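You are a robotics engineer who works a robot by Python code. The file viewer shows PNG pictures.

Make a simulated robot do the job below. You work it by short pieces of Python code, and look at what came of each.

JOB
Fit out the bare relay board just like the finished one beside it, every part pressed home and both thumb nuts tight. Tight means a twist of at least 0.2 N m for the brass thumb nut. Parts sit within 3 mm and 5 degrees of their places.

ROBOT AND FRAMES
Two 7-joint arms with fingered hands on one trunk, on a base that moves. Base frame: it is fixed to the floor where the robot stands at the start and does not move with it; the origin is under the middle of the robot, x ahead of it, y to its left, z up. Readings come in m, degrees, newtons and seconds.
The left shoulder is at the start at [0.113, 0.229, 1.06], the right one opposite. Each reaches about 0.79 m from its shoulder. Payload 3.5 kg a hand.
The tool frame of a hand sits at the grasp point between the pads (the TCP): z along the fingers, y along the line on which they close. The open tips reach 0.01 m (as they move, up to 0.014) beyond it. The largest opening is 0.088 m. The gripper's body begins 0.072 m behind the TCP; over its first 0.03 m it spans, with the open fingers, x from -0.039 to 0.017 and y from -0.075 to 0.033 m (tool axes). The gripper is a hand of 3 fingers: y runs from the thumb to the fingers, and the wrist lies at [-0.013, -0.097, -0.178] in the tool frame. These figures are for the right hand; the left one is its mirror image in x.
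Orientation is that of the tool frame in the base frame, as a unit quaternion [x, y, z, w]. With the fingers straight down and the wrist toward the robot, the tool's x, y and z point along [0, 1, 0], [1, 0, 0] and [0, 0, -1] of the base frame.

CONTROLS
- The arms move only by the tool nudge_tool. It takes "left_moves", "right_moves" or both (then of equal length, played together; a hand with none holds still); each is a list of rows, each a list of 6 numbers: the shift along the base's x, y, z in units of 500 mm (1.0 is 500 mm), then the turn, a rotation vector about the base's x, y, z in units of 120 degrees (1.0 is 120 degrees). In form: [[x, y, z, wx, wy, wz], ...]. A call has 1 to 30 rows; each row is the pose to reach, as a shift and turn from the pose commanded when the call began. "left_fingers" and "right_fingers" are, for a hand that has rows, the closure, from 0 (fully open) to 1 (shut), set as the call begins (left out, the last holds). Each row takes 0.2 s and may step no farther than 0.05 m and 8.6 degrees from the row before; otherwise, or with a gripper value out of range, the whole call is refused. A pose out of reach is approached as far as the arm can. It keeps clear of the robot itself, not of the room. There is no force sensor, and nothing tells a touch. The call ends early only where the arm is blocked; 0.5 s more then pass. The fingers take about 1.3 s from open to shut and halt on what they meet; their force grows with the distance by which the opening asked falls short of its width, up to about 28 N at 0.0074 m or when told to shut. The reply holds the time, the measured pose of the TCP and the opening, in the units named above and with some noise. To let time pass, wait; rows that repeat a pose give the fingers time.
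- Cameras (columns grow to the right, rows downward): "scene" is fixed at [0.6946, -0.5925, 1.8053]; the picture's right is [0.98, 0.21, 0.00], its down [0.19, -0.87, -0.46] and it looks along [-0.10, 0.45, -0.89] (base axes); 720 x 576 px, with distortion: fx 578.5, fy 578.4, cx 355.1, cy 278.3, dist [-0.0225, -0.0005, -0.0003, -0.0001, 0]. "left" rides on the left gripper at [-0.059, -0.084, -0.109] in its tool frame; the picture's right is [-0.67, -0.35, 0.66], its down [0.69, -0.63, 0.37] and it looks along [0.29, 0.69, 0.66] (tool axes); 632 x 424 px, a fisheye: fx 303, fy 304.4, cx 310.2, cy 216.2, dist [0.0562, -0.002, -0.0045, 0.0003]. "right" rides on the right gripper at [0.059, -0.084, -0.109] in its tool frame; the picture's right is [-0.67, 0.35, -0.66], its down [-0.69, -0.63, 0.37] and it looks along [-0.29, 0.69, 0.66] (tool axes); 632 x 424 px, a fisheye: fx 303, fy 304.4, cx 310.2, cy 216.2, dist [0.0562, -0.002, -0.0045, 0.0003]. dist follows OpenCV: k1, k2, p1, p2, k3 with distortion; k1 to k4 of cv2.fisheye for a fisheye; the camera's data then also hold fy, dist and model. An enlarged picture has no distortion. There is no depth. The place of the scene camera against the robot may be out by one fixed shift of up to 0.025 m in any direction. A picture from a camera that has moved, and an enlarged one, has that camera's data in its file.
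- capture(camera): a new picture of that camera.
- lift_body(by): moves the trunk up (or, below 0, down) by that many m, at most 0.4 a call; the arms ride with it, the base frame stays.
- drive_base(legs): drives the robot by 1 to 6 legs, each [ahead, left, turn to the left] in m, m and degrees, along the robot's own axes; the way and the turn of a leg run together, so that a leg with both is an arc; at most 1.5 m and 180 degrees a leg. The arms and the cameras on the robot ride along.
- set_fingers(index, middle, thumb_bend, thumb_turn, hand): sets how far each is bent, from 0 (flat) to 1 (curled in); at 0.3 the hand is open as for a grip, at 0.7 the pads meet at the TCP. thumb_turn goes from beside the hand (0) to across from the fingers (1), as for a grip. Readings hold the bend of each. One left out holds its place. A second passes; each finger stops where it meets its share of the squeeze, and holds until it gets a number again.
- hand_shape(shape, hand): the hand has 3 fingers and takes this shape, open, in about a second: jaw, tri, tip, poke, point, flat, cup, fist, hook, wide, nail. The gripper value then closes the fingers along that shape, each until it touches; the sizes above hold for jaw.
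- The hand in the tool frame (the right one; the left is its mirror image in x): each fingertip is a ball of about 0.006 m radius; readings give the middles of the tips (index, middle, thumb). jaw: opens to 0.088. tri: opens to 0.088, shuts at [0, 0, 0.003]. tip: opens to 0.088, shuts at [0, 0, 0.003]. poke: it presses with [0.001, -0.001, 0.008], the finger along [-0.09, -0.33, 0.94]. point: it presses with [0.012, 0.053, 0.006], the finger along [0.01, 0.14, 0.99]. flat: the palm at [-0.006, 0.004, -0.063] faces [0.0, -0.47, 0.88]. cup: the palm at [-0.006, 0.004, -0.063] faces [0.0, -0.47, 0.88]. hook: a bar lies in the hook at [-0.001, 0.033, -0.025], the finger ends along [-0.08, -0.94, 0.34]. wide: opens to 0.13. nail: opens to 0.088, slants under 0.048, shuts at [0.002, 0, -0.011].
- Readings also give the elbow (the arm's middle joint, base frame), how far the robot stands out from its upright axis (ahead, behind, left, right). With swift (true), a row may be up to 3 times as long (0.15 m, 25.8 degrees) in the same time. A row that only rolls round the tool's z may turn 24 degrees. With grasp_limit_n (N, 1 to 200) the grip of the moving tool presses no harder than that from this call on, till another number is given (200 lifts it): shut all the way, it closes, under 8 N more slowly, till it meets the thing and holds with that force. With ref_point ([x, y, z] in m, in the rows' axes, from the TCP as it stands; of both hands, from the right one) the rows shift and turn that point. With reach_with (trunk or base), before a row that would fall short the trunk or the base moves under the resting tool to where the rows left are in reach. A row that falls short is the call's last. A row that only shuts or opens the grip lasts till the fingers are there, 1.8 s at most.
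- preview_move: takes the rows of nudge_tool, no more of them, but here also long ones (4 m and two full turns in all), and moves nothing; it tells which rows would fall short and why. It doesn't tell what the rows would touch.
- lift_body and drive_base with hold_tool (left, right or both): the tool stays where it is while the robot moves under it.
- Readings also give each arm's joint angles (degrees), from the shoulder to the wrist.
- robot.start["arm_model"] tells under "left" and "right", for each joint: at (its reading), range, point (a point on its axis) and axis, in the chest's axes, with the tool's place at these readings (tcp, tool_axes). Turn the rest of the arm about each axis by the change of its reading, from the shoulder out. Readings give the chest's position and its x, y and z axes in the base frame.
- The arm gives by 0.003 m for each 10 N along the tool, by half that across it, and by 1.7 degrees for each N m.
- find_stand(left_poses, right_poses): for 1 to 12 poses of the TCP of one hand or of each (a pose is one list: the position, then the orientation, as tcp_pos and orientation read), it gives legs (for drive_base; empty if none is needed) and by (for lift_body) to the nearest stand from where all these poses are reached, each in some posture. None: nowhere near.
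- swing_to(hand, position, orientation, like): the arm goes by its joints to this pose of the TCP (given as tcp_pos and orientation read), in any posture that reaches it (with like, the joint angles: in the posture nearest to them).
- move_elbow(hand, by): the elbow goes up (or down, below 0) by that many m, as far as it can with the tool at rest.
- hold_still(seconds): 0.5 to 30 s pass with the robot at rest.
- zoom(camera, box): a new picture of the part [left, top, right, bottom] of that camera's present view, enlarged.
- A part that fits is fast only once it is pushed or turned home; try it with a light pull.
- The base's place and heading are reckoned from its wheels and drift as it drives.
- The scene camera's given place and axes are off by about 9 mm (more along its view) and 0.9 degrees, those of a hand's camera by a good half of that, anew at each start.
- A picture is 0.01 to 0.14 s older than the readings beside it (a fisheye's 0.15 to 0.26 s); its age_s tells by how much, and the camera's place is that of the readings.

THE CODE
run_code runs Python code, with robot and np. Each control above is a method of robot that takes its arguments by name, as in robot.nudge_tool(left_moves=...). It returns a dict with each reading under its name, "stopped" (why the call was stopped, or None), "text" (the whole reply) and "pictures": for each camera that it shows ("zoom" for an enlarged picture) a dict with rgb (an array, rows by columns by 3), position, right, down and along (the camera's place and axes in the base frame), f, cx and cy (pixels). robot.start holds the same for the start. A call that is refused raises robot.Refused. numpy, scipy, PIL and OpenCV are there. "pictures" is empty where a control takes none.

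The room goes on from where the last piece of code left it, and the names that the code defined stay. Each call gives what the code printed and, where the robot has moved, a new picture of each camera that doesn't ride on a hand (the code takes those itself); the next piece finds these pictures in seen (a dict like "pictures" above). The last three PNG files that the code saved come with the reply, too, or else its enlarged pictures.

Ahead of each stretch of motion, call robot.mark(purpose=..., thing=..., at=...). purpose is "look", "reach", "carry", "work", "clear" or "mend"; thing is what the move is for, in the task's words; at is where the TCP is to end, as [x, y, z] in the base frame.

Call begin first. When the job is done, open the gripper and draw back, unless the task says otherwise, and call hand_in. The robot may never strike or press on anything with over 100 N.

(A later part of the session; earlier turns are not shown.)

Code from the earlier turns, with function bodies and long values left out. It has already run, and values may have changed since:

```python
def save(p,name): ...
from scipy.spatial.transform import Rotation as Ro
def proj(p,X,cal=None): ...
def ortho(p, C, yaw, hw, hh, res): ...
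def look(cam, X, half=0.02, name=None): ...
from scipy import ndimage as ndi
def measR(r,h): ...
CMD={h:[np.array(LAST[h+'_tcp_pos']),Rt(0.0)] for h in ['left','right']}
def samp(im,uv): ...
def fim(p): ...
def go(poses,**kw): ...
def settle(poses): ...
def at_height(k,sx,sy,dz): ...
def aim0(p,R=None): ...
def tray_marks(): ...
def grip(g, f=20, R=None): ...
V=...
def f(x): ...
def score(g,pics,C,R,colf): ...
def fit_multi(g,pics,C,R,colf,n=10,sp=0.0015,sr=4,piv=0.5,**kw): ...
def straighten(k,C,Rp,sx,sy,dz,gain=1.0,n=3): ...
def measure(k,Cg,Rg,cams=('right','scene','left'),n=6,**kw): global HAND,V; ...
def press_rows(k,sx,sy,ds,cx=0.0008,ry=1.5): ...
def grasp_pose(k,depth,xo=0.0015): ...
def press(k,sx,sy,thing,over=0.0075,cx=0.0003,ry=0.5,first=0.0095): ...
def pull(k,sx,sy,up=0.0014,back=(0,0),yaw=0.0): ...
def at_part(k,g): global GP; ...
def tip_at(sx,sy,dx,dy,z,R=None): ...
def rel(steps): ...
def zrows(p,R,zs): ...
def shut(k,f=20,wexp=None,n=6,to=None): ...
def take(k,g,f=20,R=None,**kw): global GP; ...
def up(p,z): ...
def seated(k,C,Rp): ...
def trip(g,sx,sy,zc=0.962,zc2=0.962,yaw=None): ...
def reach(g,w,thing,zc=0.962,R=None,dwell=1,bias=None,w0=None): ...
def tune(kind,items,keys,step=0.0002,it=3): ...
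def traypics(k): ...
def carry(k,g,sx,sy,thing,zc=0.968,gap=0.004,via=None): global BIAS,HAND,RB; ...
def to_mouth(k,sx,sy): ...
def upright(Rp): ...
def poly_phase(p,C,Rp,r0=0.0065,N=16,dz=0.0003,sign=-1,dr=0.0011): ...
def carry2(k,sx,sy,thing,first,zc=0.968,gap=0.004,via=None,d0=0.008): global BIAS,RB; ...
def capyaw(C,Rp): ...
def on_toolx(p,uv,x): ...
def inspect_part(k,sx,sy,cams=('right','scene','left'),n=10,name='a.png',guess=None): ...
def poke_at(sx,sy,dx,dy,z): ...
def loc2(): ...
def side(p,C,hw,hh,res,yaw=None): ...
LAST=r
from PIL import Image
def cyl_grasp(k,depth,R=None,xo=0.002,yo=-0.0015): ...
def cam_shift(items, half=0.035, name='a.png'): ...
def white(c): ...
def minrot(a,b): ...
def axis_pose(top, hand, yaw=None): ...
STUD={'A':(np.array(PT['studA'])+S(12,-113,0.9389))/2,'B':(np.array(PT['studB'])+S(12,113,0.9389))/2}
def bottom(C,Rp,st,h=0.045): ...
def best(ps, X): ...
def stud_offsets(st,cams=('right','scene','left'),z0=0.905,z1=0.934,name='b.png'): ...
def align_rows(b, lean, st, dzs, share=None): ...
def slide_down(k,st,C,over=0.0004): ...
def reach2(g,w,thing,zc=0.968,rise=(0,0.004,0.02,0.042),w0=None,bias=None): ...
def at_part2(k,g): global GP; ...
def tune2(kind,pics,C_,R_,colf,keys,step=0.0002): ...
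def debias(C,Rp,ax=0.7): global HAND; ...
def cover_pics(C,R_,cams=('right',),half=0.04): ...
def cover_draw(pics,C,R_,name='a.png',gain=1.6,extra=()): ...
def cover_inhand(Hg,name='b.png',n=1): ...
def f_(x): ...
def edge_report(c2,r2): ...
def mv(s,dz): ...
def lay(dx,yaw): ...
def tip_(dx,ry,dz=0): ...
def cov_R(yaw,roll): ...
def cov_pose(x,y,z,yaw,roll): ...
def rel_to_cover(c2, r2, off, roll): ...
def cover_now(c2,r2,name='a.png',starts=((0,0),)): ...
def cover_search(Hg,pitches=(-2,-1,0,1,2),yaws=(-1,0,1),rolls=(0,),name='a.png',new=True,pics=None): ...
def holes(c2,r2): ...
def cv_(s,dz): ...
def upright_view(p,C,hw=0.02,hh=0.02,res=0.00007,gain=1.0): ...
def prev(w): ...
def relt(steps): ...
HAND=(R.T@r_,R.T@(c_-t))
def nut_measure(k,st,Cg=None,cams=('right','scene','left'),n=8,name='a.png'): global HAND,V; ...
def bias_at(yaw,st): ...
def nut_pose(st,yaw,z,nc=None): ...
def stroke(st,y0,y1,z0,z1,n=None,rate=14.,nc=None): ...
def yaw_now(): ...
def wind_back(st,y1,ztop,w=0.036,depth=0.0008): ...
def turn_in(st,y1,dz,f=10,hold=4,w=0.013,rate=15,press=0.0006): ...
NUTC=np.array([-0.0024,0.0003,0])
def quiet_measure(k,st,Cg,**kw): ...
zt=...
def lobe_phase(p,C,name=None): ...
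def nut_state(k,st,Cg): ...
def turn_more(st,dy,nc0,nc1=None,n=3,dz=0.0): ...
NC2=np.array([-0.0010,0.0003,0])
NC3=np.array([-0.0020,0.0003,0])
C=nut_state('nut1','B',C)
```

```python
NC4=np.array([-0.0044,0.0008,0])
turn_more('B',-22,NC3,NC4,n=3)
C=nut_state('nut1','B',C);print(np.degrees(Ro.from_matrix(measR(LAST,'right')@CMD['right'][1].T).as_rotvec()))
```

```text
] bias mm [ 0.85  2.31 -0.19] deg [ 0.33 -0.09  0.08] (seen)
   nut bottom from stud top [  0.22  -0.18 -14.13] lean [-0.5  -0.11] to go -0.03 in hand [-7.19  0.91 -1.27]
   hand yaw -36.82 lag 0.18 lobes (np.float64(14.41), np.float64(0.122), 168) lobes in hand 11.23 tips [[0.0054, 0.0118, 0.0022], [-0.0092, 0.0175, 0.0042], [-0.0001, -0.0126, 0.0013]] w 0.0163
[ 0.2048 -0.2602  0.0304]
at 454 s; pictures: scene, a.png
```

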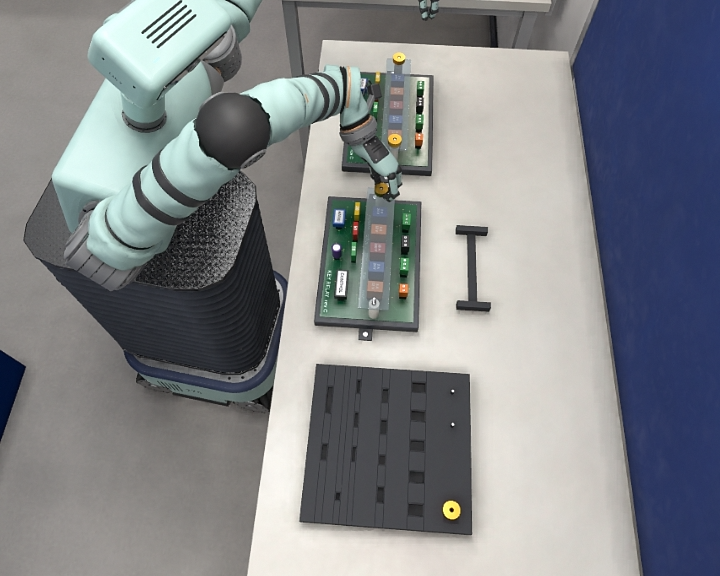

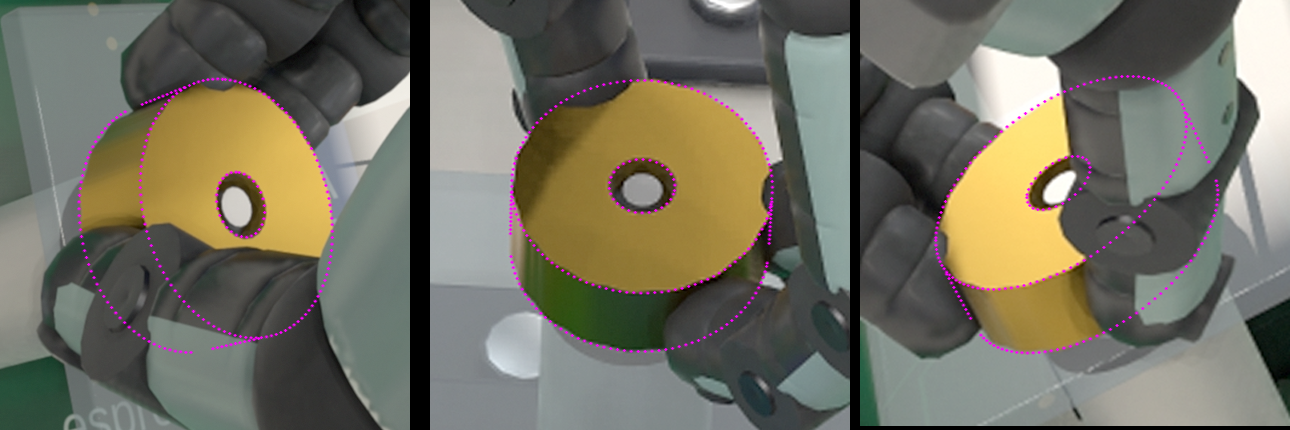

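```python
turn_more('B',-9,NC4,np.array([-0.004,0.0008,0]),n=2)
C=nut_state('nut1','B',C);print(np.degrees(Ro.from_matrix(measR(LAST,'right')@CMD['right'][1].T).as_rotvec()))
```

```text
] bias mm [ 0.44  2.17 -0.2 ] deg [ 0.11 -0.21  0.49] (seen)
   nut bottom from stud top [  0.1   -0.17 -14.13] lean [-0.12  0.12] to go -0.03 in hand [-6.32  1.49 -1.27]
   hand yaw -45.41 lag 0.59 lobes (np.float64(14.95), np.float64(0.117), 187) lobes in hand 0.36 tips [[0.0059, 0.0104, 0.0017], [-0.0087, 0.0179, 0.0043], [-0.0022, -0.0145, 0.0011]] w 0.0163
[ 0.1717 -0.2749  0.2054]
at 455 s; pictures: scene, a.png
```

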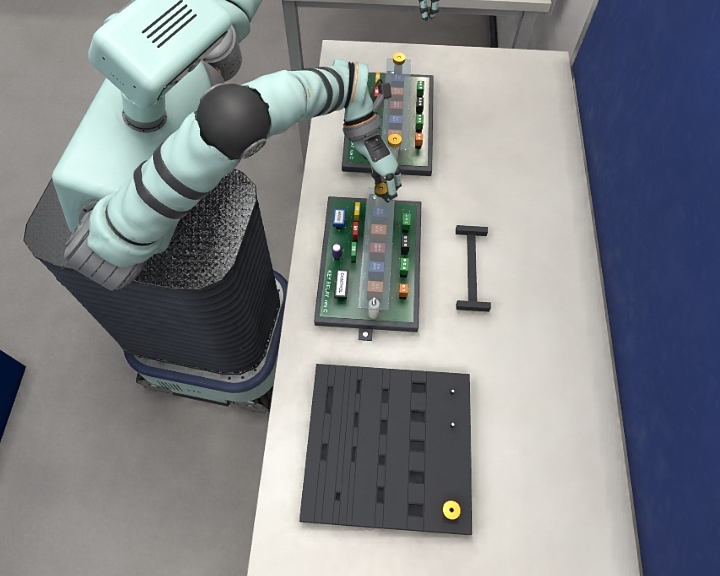

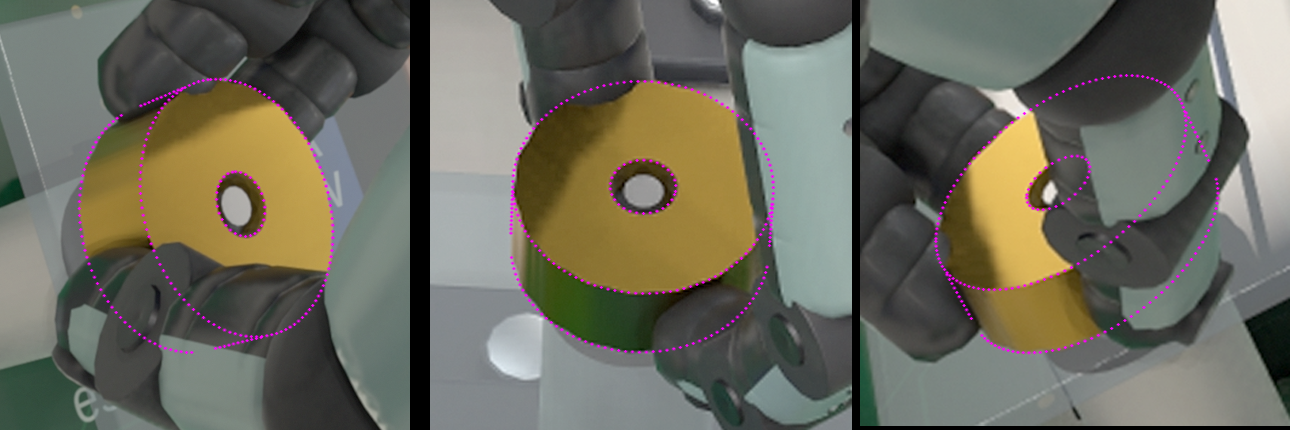

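```python
NUTC=np.array([-0.0012,0.0005,0])
wind_back('B',35,0.9409,depth=0.0014)
C=nut_state('nut1','B',C);print([lobe_phase(v,C) for v in V],np.degrees(Ro.from_matrix(measR(LAST,'right')@CMD['right'][1].T).as_rotvec()))
```

```text
Traceback (most recent call last):
  File "code223", line 2, in <module>
    wind_back('B',35,0.9409,depth=0.0014)
    ~~~~~~~~~^^^^^^^^^^^^^^^^^^^^^^^^^^^^
  File "code213", line 6, in wind_back
    go(settle([cm,cm]+stroke(st,y0,y1,z0,ztop-depth,rate=17.5)),w=w,quiet=True)
    ~~^^^^^^^^^^^^^^^^^^^^^^^^^^^^^^^^^^^^^^^^^^^^^^^^^^^^^^^^^^^^^^^^^^^^^^^^^
  File "code41", line 4, in go
    r=play(poses,**kw)
  File "code22", line 28, in play
    r=robot.nudge_tool(**a);LAST=r
Refused: row 3 steps farther than a row can; nothing moved
at 455 s; pictures: scene
```

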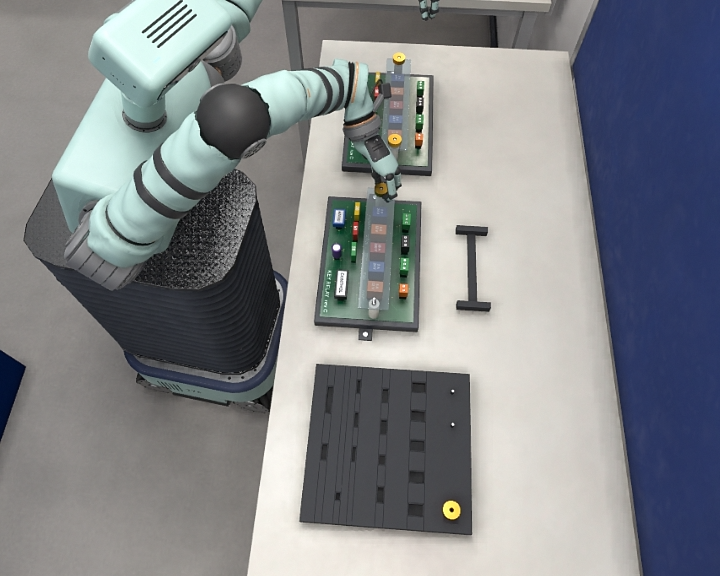

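```python
def wind_back(st,y1,ztop,w=0.036,depth=0.0008,hold=2):
    y0=yaw_now();z0=CMD['right'][0][2]+bias_at(y0,st)[2];cm=tuple(CMD['right'])
    robot.mark(purpose='reach',thing='brass thumb nut',at=[float(v) for v in nut_pose(st,y1,ztop-depth)[0]])
    go(settle([cm]*(hold-1)+[nut_pose(st,y0,z0)]+stroke(st,y0,y1,z0,ztop-depth,rate=17.5)),w=w,quiet=True)
wind_back('B',35,0.9409,depth=0.0014,hold=5)
C=nut_state('nut1','B',C);print([lobe_phase(v,C) for v in V],np.degrees(Ro.from_matrix(measR(LAST,'right')@CMD['right'][1].T).as_rotvec()))
```

```text
] bias mm [-0.38  0.19  0.08] deg [-0.17  0.09  0.07] (seen)
   nut bottom from stud top [  0.12  -0.07 -14.01] lean [-0.37  0.01] to go 0.09 in hand [-0.51  0.   -1.11]
   hand yaw 35.17 lag 0.17 lobes (np.float64(15.28), np.float64(0.116), 316) lobes in hand 0.11 tips [[0.0047, 0.0241, 0.0033], [-0.0102, 0.0241, 0.0033], [-0.0003, -0.0251, 0.0021]] w 0.0362
[(np.float64(15.28), np.float64(0.116), 316), (np.float64(15.2), np.float64(0.114), 326), (np.float64(15.29), np.float64(0.116), 339)] [-0.159  -0.1552  0.2316]
at 458 s; pictures: scene, a.png
```

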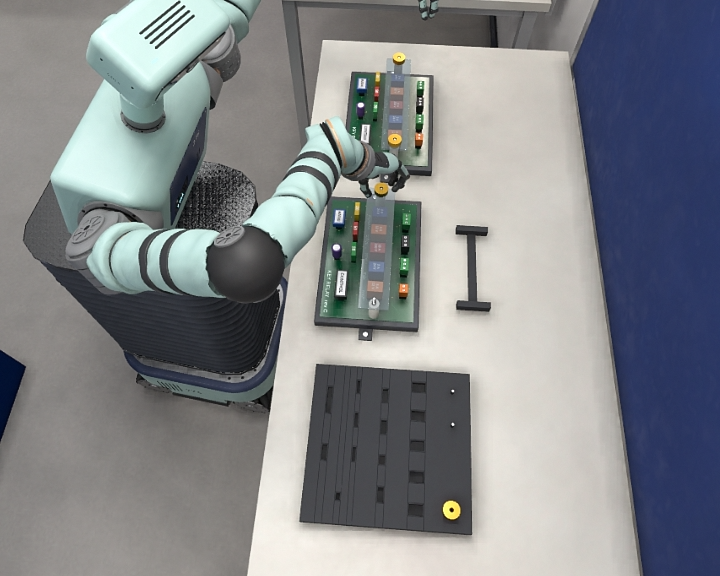

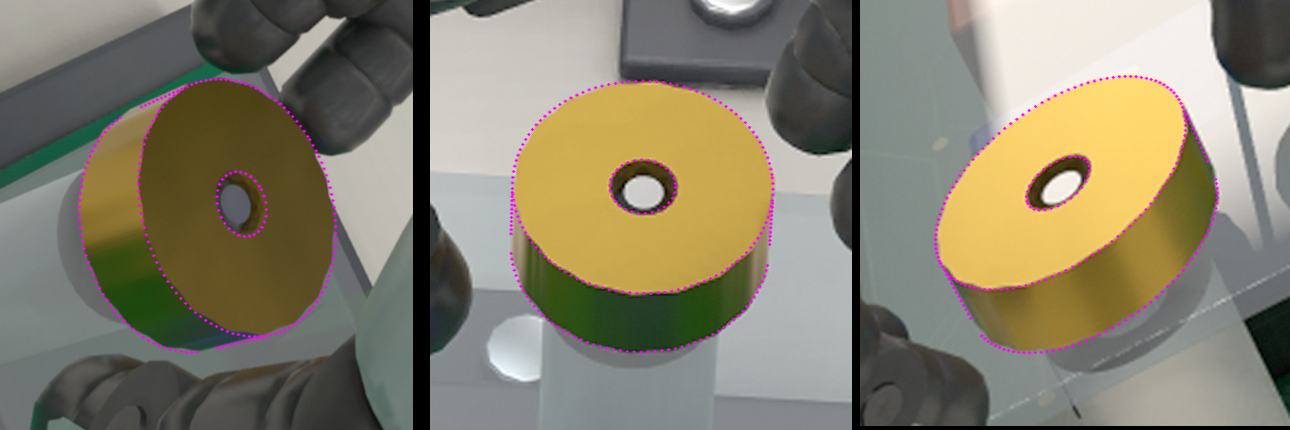

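```python
def twist_report(k,st):
    C=nut_state(k,st,up(STUD[st],0.9409));print('   phases',[lobe_phase(v,C)[0] for v in V],'read lag',np.round(np.degrees(Ro.from_matrix(measR(LAST,'right')@CMD['right'][1].T).as_rotvec())[2],2));return C
y0=yaw_now();z0=CMD['right'][0][2]+bias_at(y0,'B')[2];NUTC=np.array([-0.0014,0.0005,0])
robot.mark(purpose='work',thing='brass thumb nut',at=[float(v) for v in nut_pose('B',y0-25,z0)[0]])
go(settle([nut_pose('B',y0,z0)]*6+[nut_pose('B',y0-d_,z0) for d_ in(4,8,12)]),w=0.008,grasp_limit_n=200,quiet=True)
C=twist_report('nut1','B')
```

```text
418] bias mm [-1.03  6.54  1.96] deg [0.29 0.11 0.23] (seen)
   nut bottom from stud top [  0.18  -0.14 -14.2 ] lean [-0.19 -0.07] to go -0.1 in hand [-7.11 -1.96  0.93]
   hand yaw 23.33 lag 0.33 lobes (np.float64(15.55), np.float64(0.112), 84) lobes in hand 12.22 tips [[0.0066, 0.0092, 0.0037], [-0.0088, 0.0149, 0.005], [0.01, 0.0012, -0.0023]] w 0.0083
   phases [np.float64(15.55), np.float64(15.28), np.float64(14.34)] read lag 0.16
at 462 s; pictures: scene, a.png
```

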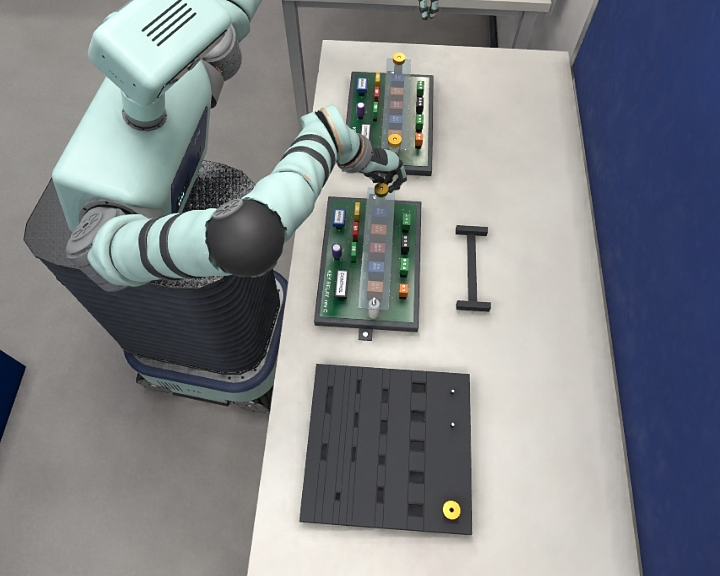

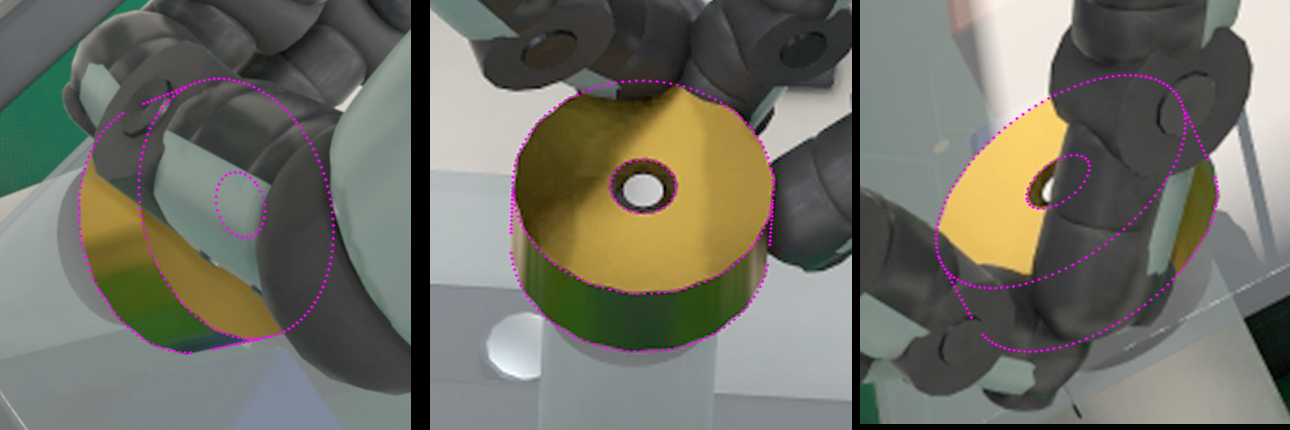

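```python
robot.mark(purpose='mend',thing='brass thumb nut',at=[float(v) for v in CMD['right'][0]])
go([tuple(CMD['right'])]*7,w=0.036,grasp_limit_n=20)
C=twist_report('nut1','B')
```

```text
t 463.7 tcp [0.6215, 0.0543, 0.9394] meas-cmd mm [-0.6  0.8 -0.4] deg [ 0.16  0.18 -0.  ] w 0.0364 tips [[0.005, 0.0237, 0.0037], [-0.0089, 0.0238, 0.0029], [0.0002, -0.0251, 0.0018]]
   399] bias mm [-1.39  0.38  0.06] deg [0.05 0.19 0.05] (seen)
   nut bottom from stud top [  0.15  -0.13 -14.22] lean [-0.33  0.14] to go -0.12 in hand [-1.51  0.77 -0.93]
   hand yaw 23.15 lag 0.15 lobes (np.float64(16.37), np.float64(0.115), 322) lobes in hand 13.22 tips [[0.005, 0.0237, 0.0037], [-0.0089, 0.0238, 0.0029], [0.0002, -0.0251, 0.0018]] w 0.0364
   phases [np.float64(16.37), np.float64(16.37), np.float64(16.39)] read lag -0.0
at 464 s; pictures: scene, a.png
```

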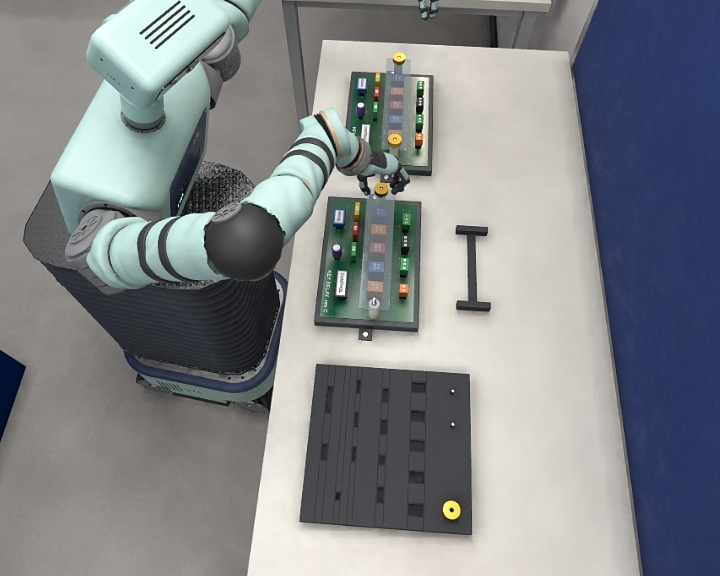

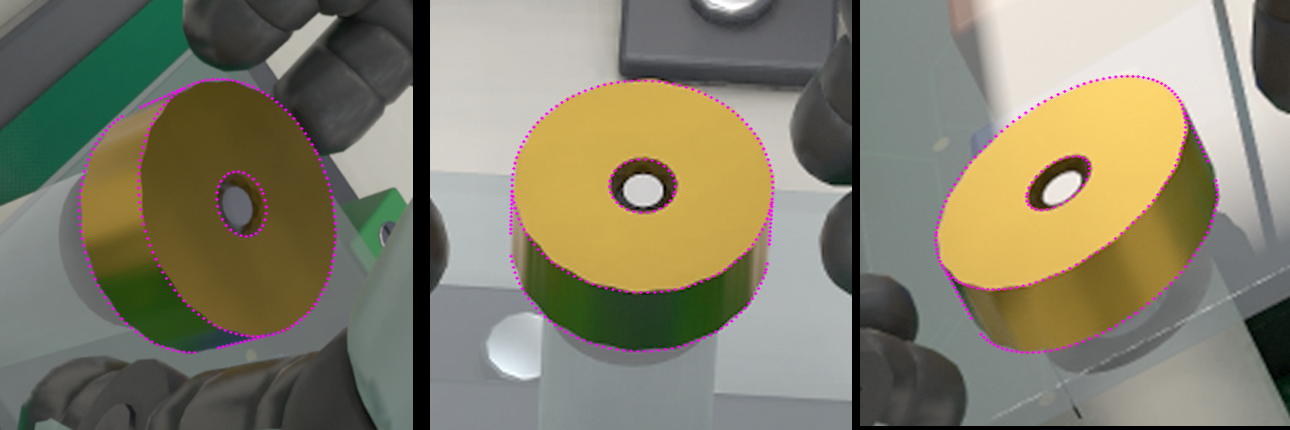

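```python
def top_tex(p,C,res=0.00008):
    im=ortho(p,C,0,0.0135,0.0135,res).astype(np.float32)[...,:2].mean(2);im=np.log(im+5)
    hp_=ndi.gaussian_filter(im,2.0)-ndi.gaussian_filter(im,14);n=im.shape[0];yy,xx=np.mgrid[:n,:n]-(n-1)/2;rr=np.hypot(xx,yy)*res
    m=(rr>0.0052)&(rr<0.0108);return hp_*m,m
def multi_tex(cam,C,n=6):
    out=[]
    for i in range(n):
        out.append(top_tex(look(cam,C-[0,0,0.002],0.018),C)[0])
    return np.mean(out,0)
T_=[multi_tex(cam,C) for cam in('right','scene','left')]
print([round(float(t_.std()),4) for t_ in T_],np.round(np.corrcoef([t_.ravel() for t_ in T_]),2))
Image.fromarray(np.hstack([np.clip(128+t_/ (3*t_.std())*100,0,255) for t_ in T_]).astype(np.uint8)).save('a.png')
```

```text
[0.0061, 0.0069, 0.006] [[1.   0.07 0.08]
 [0.07 1.   0.7 ]
 [0.08 0.7  1.  ]]
at 464 s; pictures: a.png
```

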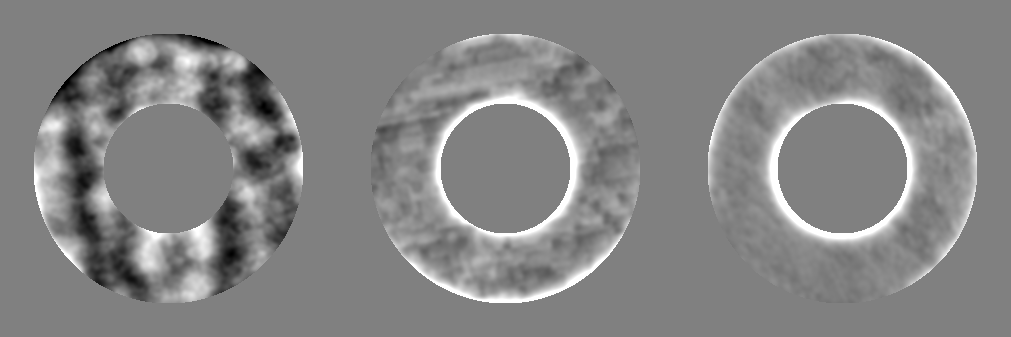

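```python
def bore_profile(p,C):
    th=np.radians(np.arange(0,360,1.5));rr=np.arange(0.0027,0.0040,0.00001)
    X=C+np.stack([np.cos(th)[:,None]*rr,np.sin(th)[:,None]*rr,np.zeros((len(th),len(rr)))],-1).reshape(-1,3)
    v=samp(fim(p),proj(p,X)).reshape(len(th),len(rr),3)[...,0]
    gr=ndi.gaussian_filter1d(v,6,axis=1,order=1,mode='nearest');gr=np.maximum(gr-0.5*gr.max(1,keepdims=True),0);r=(gr*rr).sum(1)/(gr.sum(1)+1e-9)*1e3
    return th,r,(v[:,-1]-v.min(1))>25
def harm(th,r,ok,N):
    ok=ok.copy();A=np.stack([np.ones_like(th)]+[f(k*th) for k in(1,2,3,4,N) for f in(np.cos,np.sin)],1)
    for it in range(4):
        x=np.linalg.lstsq(A[ok],r[ok],rcond=None)[0];res=r-A@x;ok=ok&(abs(res)<max(0.04,3.5*np.median(abs(res[ok]))))
    return x[-2]+1j*x[-1]
for cam in('scene','left','right'):
    P_=[bore_profile(look(cam,C,0.012),C) for i in range(3)]
    print(cam,{N:round(abs(np.mean([harm(*q_,N) for q_ in P_])),3) for N in(12,14,16,18,20,24)},'phase16',[round(np.degrees(np.angle(harm(*q_,16)))/16%22.5,1) for q_ in P_],'phase18',[round(np.degrees(np.angle(harm(*q_,18)))/18%20,1) for q_ in P_])
save(look('scene',C,0.008),'a.png')
```

```text
scene {12: np.float64(0.006), 14: np.float64(0.006), 16: np.float64(0.007), 18: np.float64(0.02), 20: np.float64(0.005), 24: np.float64(0.001)} phase16 [np.float64(9.5), np.float64(8.6), np.float64(9.5)] phase18 [np.float64(16.6), np.float64(16.9), np.float64(16.8)]
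left {12: np.float64(0.003), 14: np.float64(0.001), 16: np.float64(0.004), 18: np.float64(0.012), 20: np.float64(0.002), 24: np.float64(0.003)} phase16 [np.float64(21.2), np.float64(22.2), np.float64(21.6)] phase18 [np.float64(14.8), np.float64(14.9), np.float64(14.9)]
right {12: np.float64(0.01), 14: np.float64(0.003), 16: np.float64(0.017), 18: np.float64(0.022), 20: np.float64(0.005), 24: np.float64(0.001)} phase16 [np.float64(21.7), np.float64(21.8), np.float64(21.2)] phase18 [np.float64(17.5), np.float64(17.5), np.float64(17.7)]
at 464 s; pictures: a.png
```

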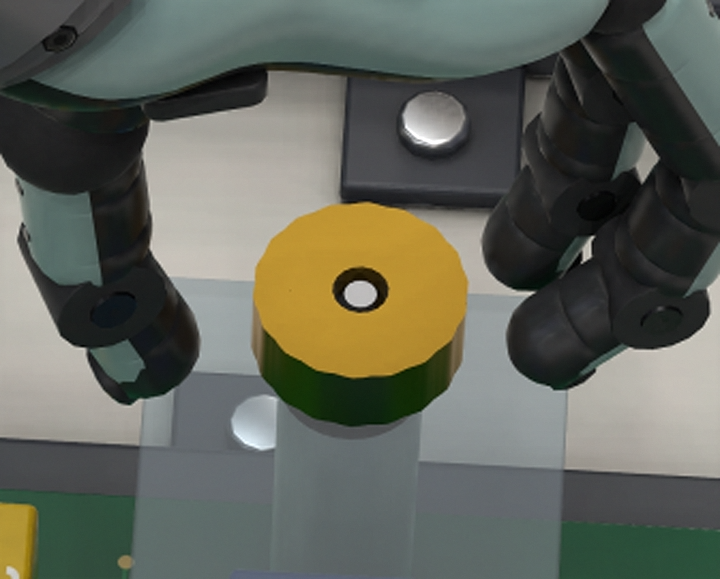

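```python
y0=yaw_now();z0=CMD['right'][0][2]+bias_at(y0,'B')[2]-0.0012;NUTC=np.array([-0.0014,0.0007,0])
robot.mark(purpose='work',thing='brass thumb nut',at=[float(v) for v in nut_pose('B',y0-21,z0)[0]])
go([nut_pose('B',y0,z0)]*7,w=0.012,grasp_limit_n=20,quiet=True)
C=twist_report('nut1','B')
if abs(LAST['right_fingertips'][2][0])<0.003:
    turn_more('B',-7,NUTC,n=1);C=twist_report('nut1','B')
```

```text
] bias mm [-0.34  0.7  -0.4 ] deg [ 0.15  0.19 -0.01] (seen)
   nut bottom from stud top [  0.1   -0.13 -14.2 ] lean [-0.04 -0.02] to go -0.1 in hand [-1.44 -0.1  -2.61]
   hand yaw 23.09 lag 0.09 lobes (np.float64(16.5), np.float64(0.12), 229) lobes in hand 13.41 tips [[0.0064, 0.0133, 0.0035], [-0.0093, 0.0151, 0.0038], [0.001, -0.0161, 0.0017]] w 0.0184
   phases [np.float64(16.5), np.float64(16.78), np.float64(16.37)] read lag -0.0
   383] bias mm [-0.69  1.05 -0.32] deg [0.03 0.18 0.11] (seen)
   nut bottom from stud top [  0.11  -0.04 -14.27] lean [-0.04 -0.13] to go -0.17 in hand [-1.95  0.18 -2.46]
   hand yaw 16.21 lag 0.21 lobes (np.float64(16.41), np.float64(0.119), 230) lobes in hand 0.2 tips [[0.0067, 0.0142, 0.0038], [-0.0106, 0.015, 0.0028], [-0.0003, -0.0156, 0.0026]] w 0.0167
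   phases [np.float64(16.41), np.float64(16.41), np.float64(16.5)] read lag 0.07
at 466 s; pictures: scene, a.png
```

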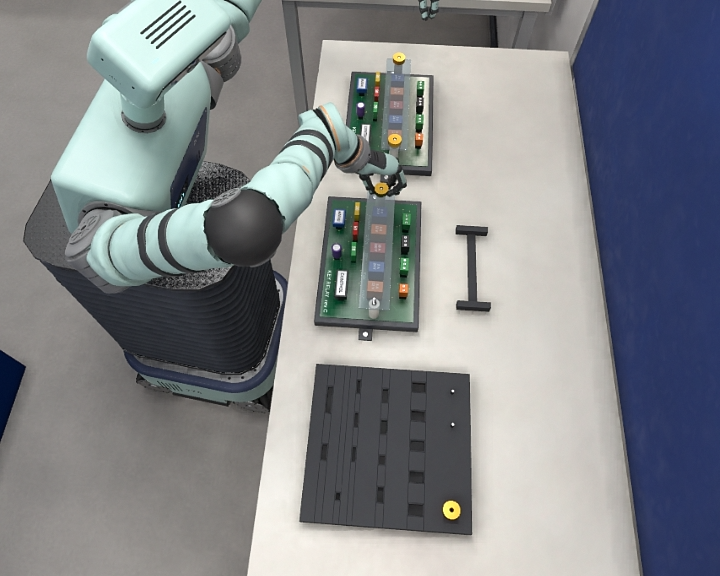

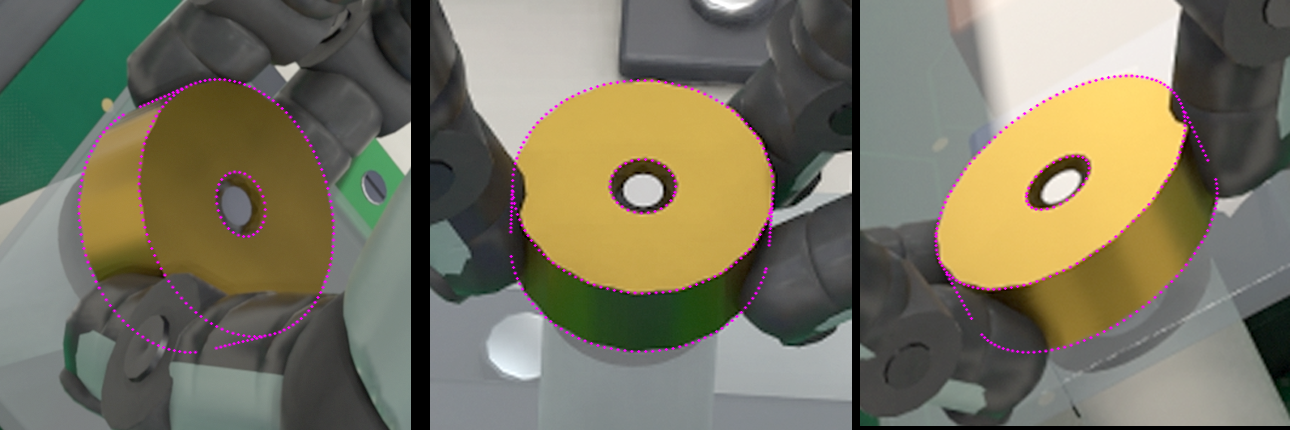

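```python
for i in range(2):
    turn_more('B',-8,NUTC,n=1);C=twist_report('nut1','B')
    if HAND[1][0]<-0.0045: break
```

```text
] bias mm [-0.76  1.98 -0.28] deg [ 0.11 -0.08  0.35] (seen)
   nut bottom from stud top [  0.18  -0.02 -14.22] lean [-0.37 -0.28] to go -0.12 in hand [-3.    0.21 -2.46]
   hand yaw 8.45 lag 0.45 lobes (np.float64(15.14), np.float64(0.114), 241) lobes in hand 6.69 tips [[0.0052, 0.014, 0.0023], [-0.0099, 0.0155, 0.0028], [-0.0024, -0.015, 0.0021]] w 0.0167
   phases [np.float64(15.14), np.float64(15.03), np.float64(15.01)] read lag 0.5
   ] bias mm [-0.42  1.45 -0.27] deg [ 0.18 -0.03  0.25] (seen)
   nut bottom from stud top [  0.1   -0.14 -14.21] lean [-0.2  -0.09] to go -0.11 in hand [-2.63  0.12 -2.48]
   hand yaw 0.35 lag 0.35 lobes (np.float64(8.01), np.float64(0.116), 238) lobes in hand 7.66 tips [[0.0052, 0.014, 0.0023], [-0.0094, 0.0156, 0.0028], [-0.0017, -0.0153, 0.001]] w 0.0169
   phases [np.float64(8.01), np.float64(8.24), np.float64(8.09)] read lag 0.22
at 468 s; pictures: scene, a.png
```

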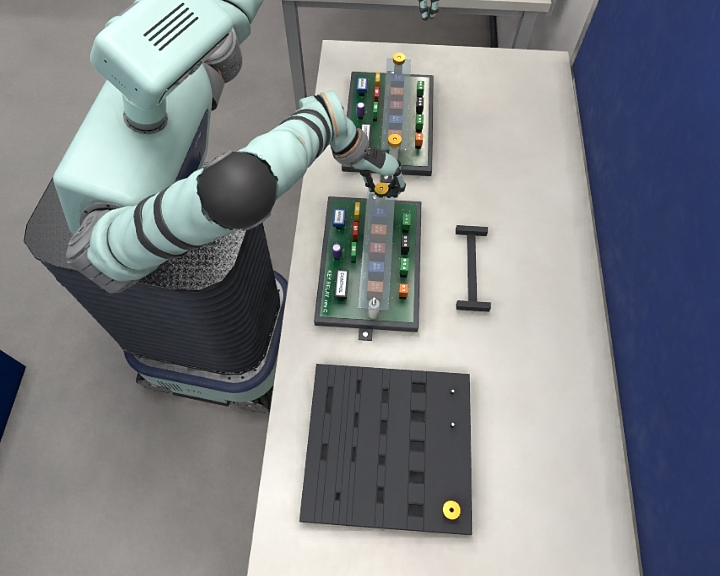

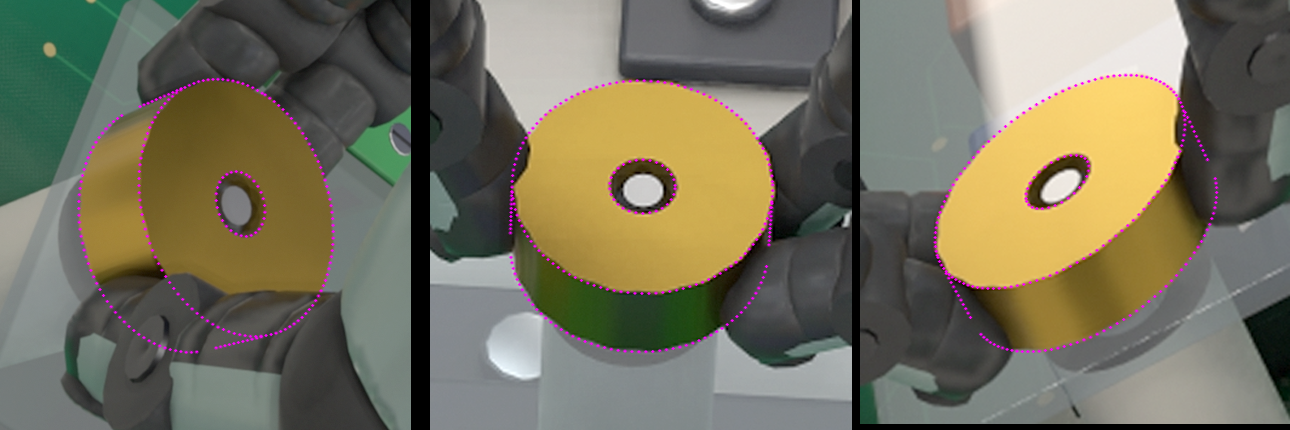

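```python
def twist_steps(k,st,n,step=14,ph=None):
    global C
    ph=np.median([lobe_phase(v,C)[0] for v in V]) if ph is None else ph
    for i in range(n):
        turn_more(st,-step,NUTC,n=2);C=twist_report(k,st)
        p_=[lobe_phase(v,C) for v in V];p2=max(p_,key=lambda a:a[2])[0];d_=(ph-p2+3)%20-3;ph=p2;print('>> nut turned',round(d_,1))
        if HAND[1][0]<-0.005 or d_<3 or abs(LAST['right_fingertips'][2][0])>0.005: break
twist_steps('nut1','B',3)
```

```text
] bias mm [ 0.77  3.5  -0.35] deg [ 0.23  0.12 -0.02] (seen)
   nut bottom from stud top [  0.18  -0.08 -14.22] lean [-0.06 -0.18] to go -0.12 in hand [-4.97 -0.03 -2.57]
   hand yaw -13.92 lag 0.08 lobes (np.float64(1.2), np.float64(0.12), 135) lobes in hand 15.12 tips [[0.0054, 0.0111, 0.0028], [-0.0096, 0.016, 0.003], [0.0086, -0.0089, -0.0002]] w 0.017
   phases [np.float64(1.2), np.float64(1.55), np.float64(1.83)] read lag 0.0
>> nut turned 6.5
at 469 s; pictures: scene, a.png
```

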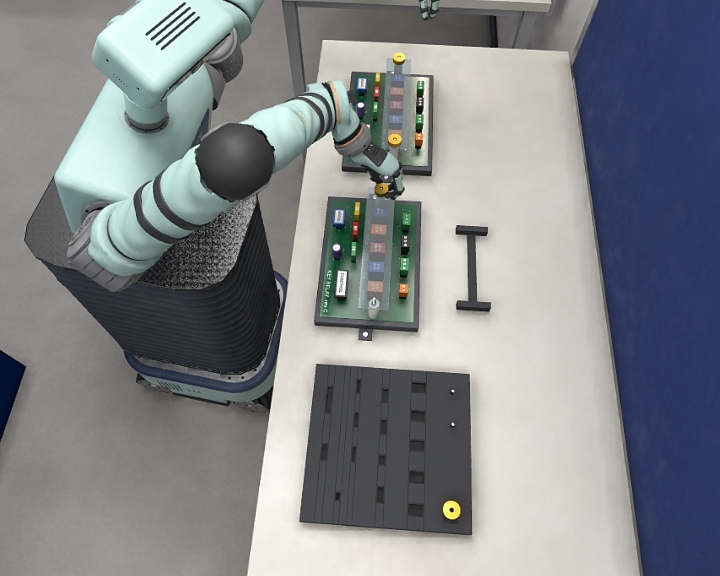

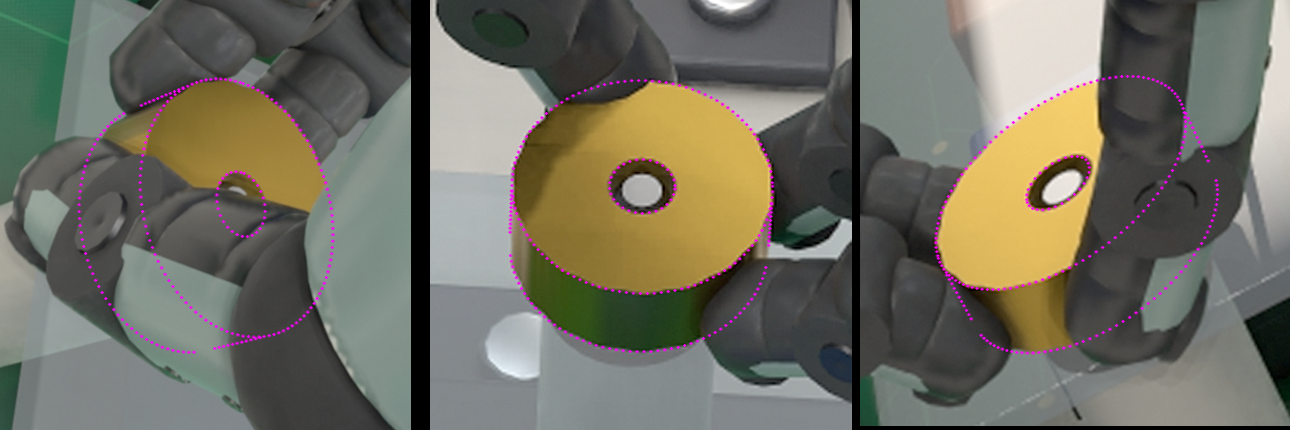

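```python
print(LAST['right_bend'])
cm=tuple(CMD['right']);robot.mark(purpose='mend',thing='brass thumb nut',at=[float(v) for v in cm[0]])
NUTC=np.array([0.0008,0.0006,0])
wind_back('B',40,0.9409,depth=0.0022,hold=5)
C=twist_report('nut1','B')
```

```text
[0.66, 0.62, 0.64, 0.97]
   394] bias mm [-1.04  0.44  0.39] deg [0.04 0.03 0.06] (seen)
   nut bottom from stud top [  0.13  -0.18 -14.06] lean [-0.12  0.04] to go 0.04 in hand [ 0.82  0.52 -1.56]
   hand yaw 40.16 lag 0.16 lobes (np.float64(1.56), np.float64(0.115), 329) lobes in hand 1.4 tips [[0.0056, 0.0239, 0.0035], [-0.0091, 0.0236, 0.0029], [-0.0002, -0.0247, 0.0027]] w 0.0362
   phases [np.float64(1.56), np.float64(1.58), np.float64(1.57)] read lag 0.21
at 473 s; pictures: scene, a.png
```

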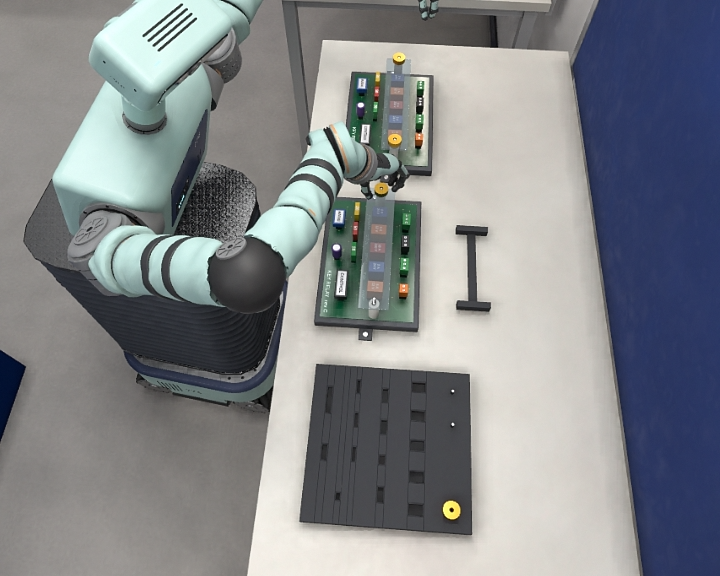

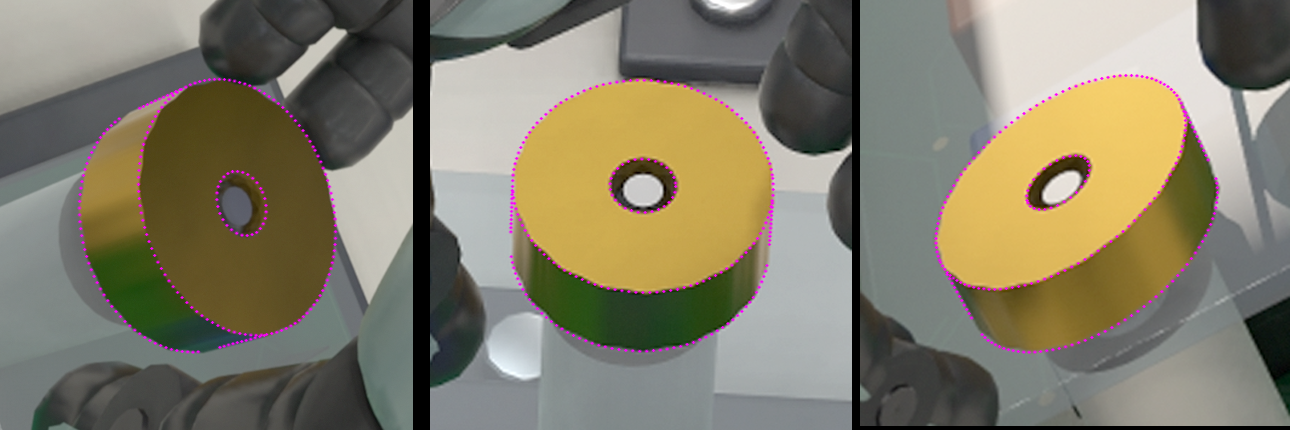

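```python
import inspect
print(LAST['right_fingertips'],LAST['right_grip_width'],LAST['right_joints'] if 'right_joints' in LAST else [k for k in LAST])
C=twist_report('nut1','B')
```

```text
[[0.0056, 0.0239, 0.0035], [-0.0091, 0.0236, 0.0029], [-0.0002, -0.0247, 0.0027]] 0.0362 ['stopped', 'text', 'time_s', 'left_tcp_pos', 'left_orientation', 'left_grip_width', 'left_shape', 'left_bend', 'left_fingertips', 'left_joint angles', 'left_elbow', 'right_tcp_pos', 'right_orientation', 'right_grip_width', 'right_shape', 'right_bend', 'right_fingertips', 'right_joint angles', 'right_elbow', "right joints allow a turn about the tool's z of", 'trunk travel left (down, up)', 'robot x, y, heading', 'stands out', 'chest position', 'chest axes', 'pictures']
   395] bias mm [-1.08  0.48  0.49] deg [0.03 0.04 0.11] (seen)
   nut bottom from stud top [  0.2   -0.15 -14.09] lean [-0.33  0.07] to go 0.01 in hand [ 0.79  0.55 -1.41]
   hand yaw 40.21 lag 0.21 lobes (np.float64(1.69), np.float64(0.116), 326) lobes in hand 1.48 tips [[0.0056, 0.0239, 0.0035], [-0.0091, 0.0236, 0.0029], [-0.0002, -0.0247, 0.0027]] w 0.0362
   phases [np.float64(1.69), np.float64(1.6), np.float64(1.61)] read lag 0.21
at 473 s; pictures: a.png
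```

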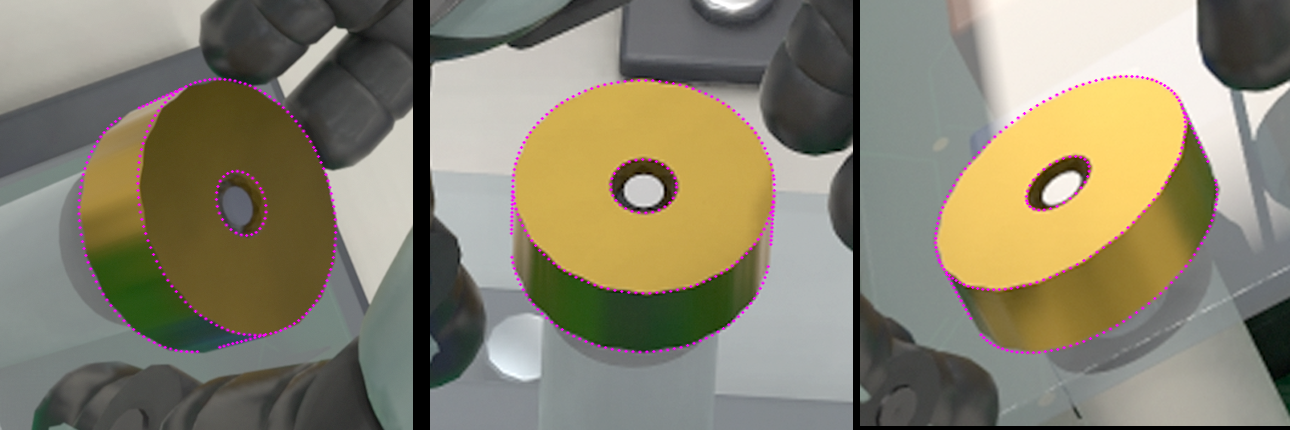

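```python
y0=yaw_now();z0=CMD['right'][0][2]+bias_at(y0,'B')[2]-0.0006
robot.mark(purpose='work',thing='brass thumb nut',at=[float(v) for v in nut_pose('B',y0,z0)[0]])
go([nut_pose('B',y0,z0)]*7,w=0.010,grasp_limit_n=28)
C=twist_report('nut1','B')
```

```text
t 475.0 tcp [0.6214, 0.0515, 0.9384] meas-cmd mm [-1.8  0.2  0. ] deg [ 0.1   0.1  -0.15] w 0.0174 tips [[0.0095, 0.014, 0.0029], [-0.0092, 0.0153, 0.0027], [0.0001, -0.0135, 0.0016]]
   ] bias mm [-1.8   0.3   0.12] deg [ 0.01  0.13 -0.18] (seen)
   nut bottom from stud top [  0.1   -0.03 -14.32] lean [-0.04  0.05] to go -0.22 in hand [ 0.57  1.26 -2.16]
   hand yaw 39.92 lag -0.08 lobes (np.float64(2.6), np.float64(0.121), 220) lobes in hand 2.68 tips [[0.0095, 0.014, 0.0029], [-0.0092, 0.0153, 0.0027], [0.0001, -0.0135, 0.0016]] w 0.0174
   phases [np.float64(2.6), np.float64(2.54), np.float64(2.48)] read lag -0.15
at 475 s; pictures: scene, a.png
```

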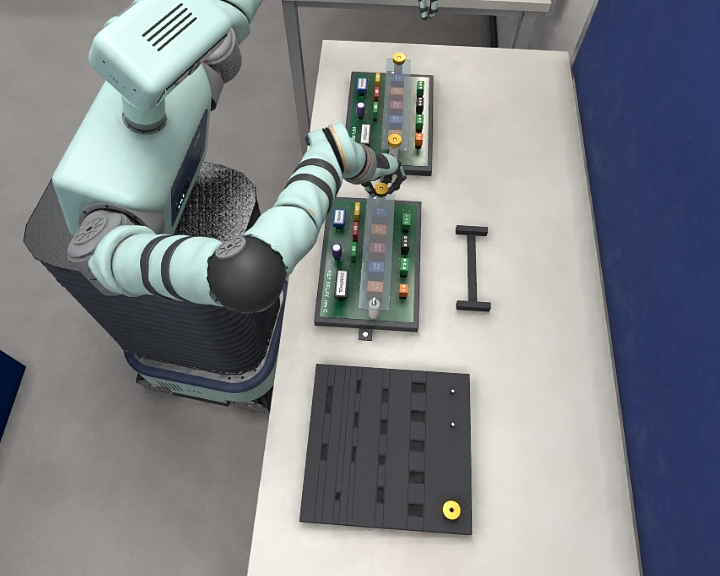

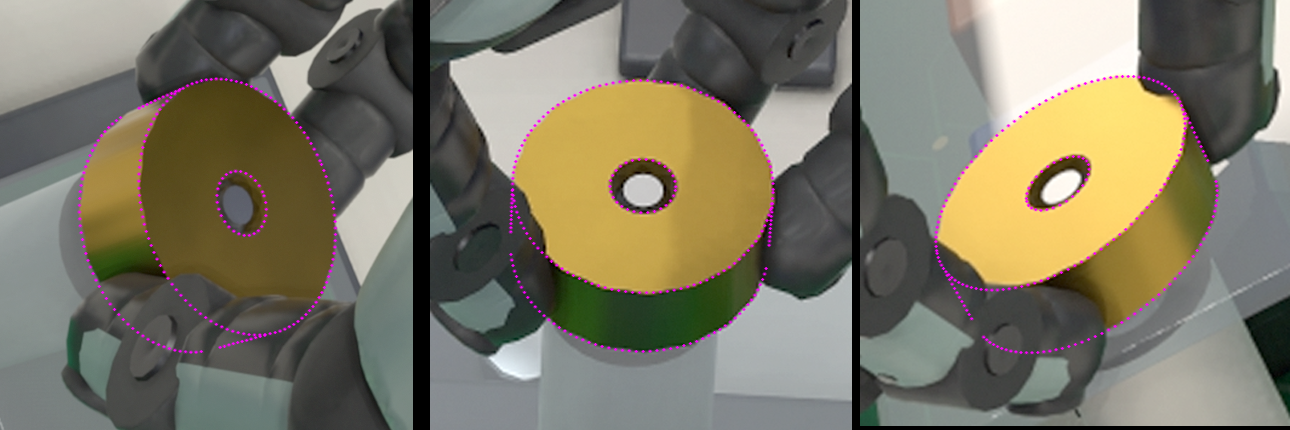

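```python
robot.mark(purpose='work',thing='brass thumb nut',at=[float(v) for v in nut_pose('B',20,z0)[0]])
turn_more('B',-14,NUTC,n=2);C=twist_report('nut1','B')
```

```text
] bias mm [-2.71  2.88  0.26] deg [ 0.29 -0.05  0.45] (seen)
   nut bottom from stud top [  0.2   -0.1  -14.17] lean [-0.32 -0.08] to go -0.07 in hand [-2.17  0.99 -2.17]
   hand yaw 26.55 lag 0.55 lobes (np.float64(1.15), np.float64(0.118), 231) lobes in hand 14.6 tips [[0.0067, 0.0139, 0.0029], [-0.0083, 0.0157, 0.0032], [-0.0021, -0.0148, 0.0017]] w 0.0165
   phases [np.float64(1.15), np.float64(1.15), np.float64(1.01)] read lag 0.56
at 476 s; pictures: scene, a.png
```

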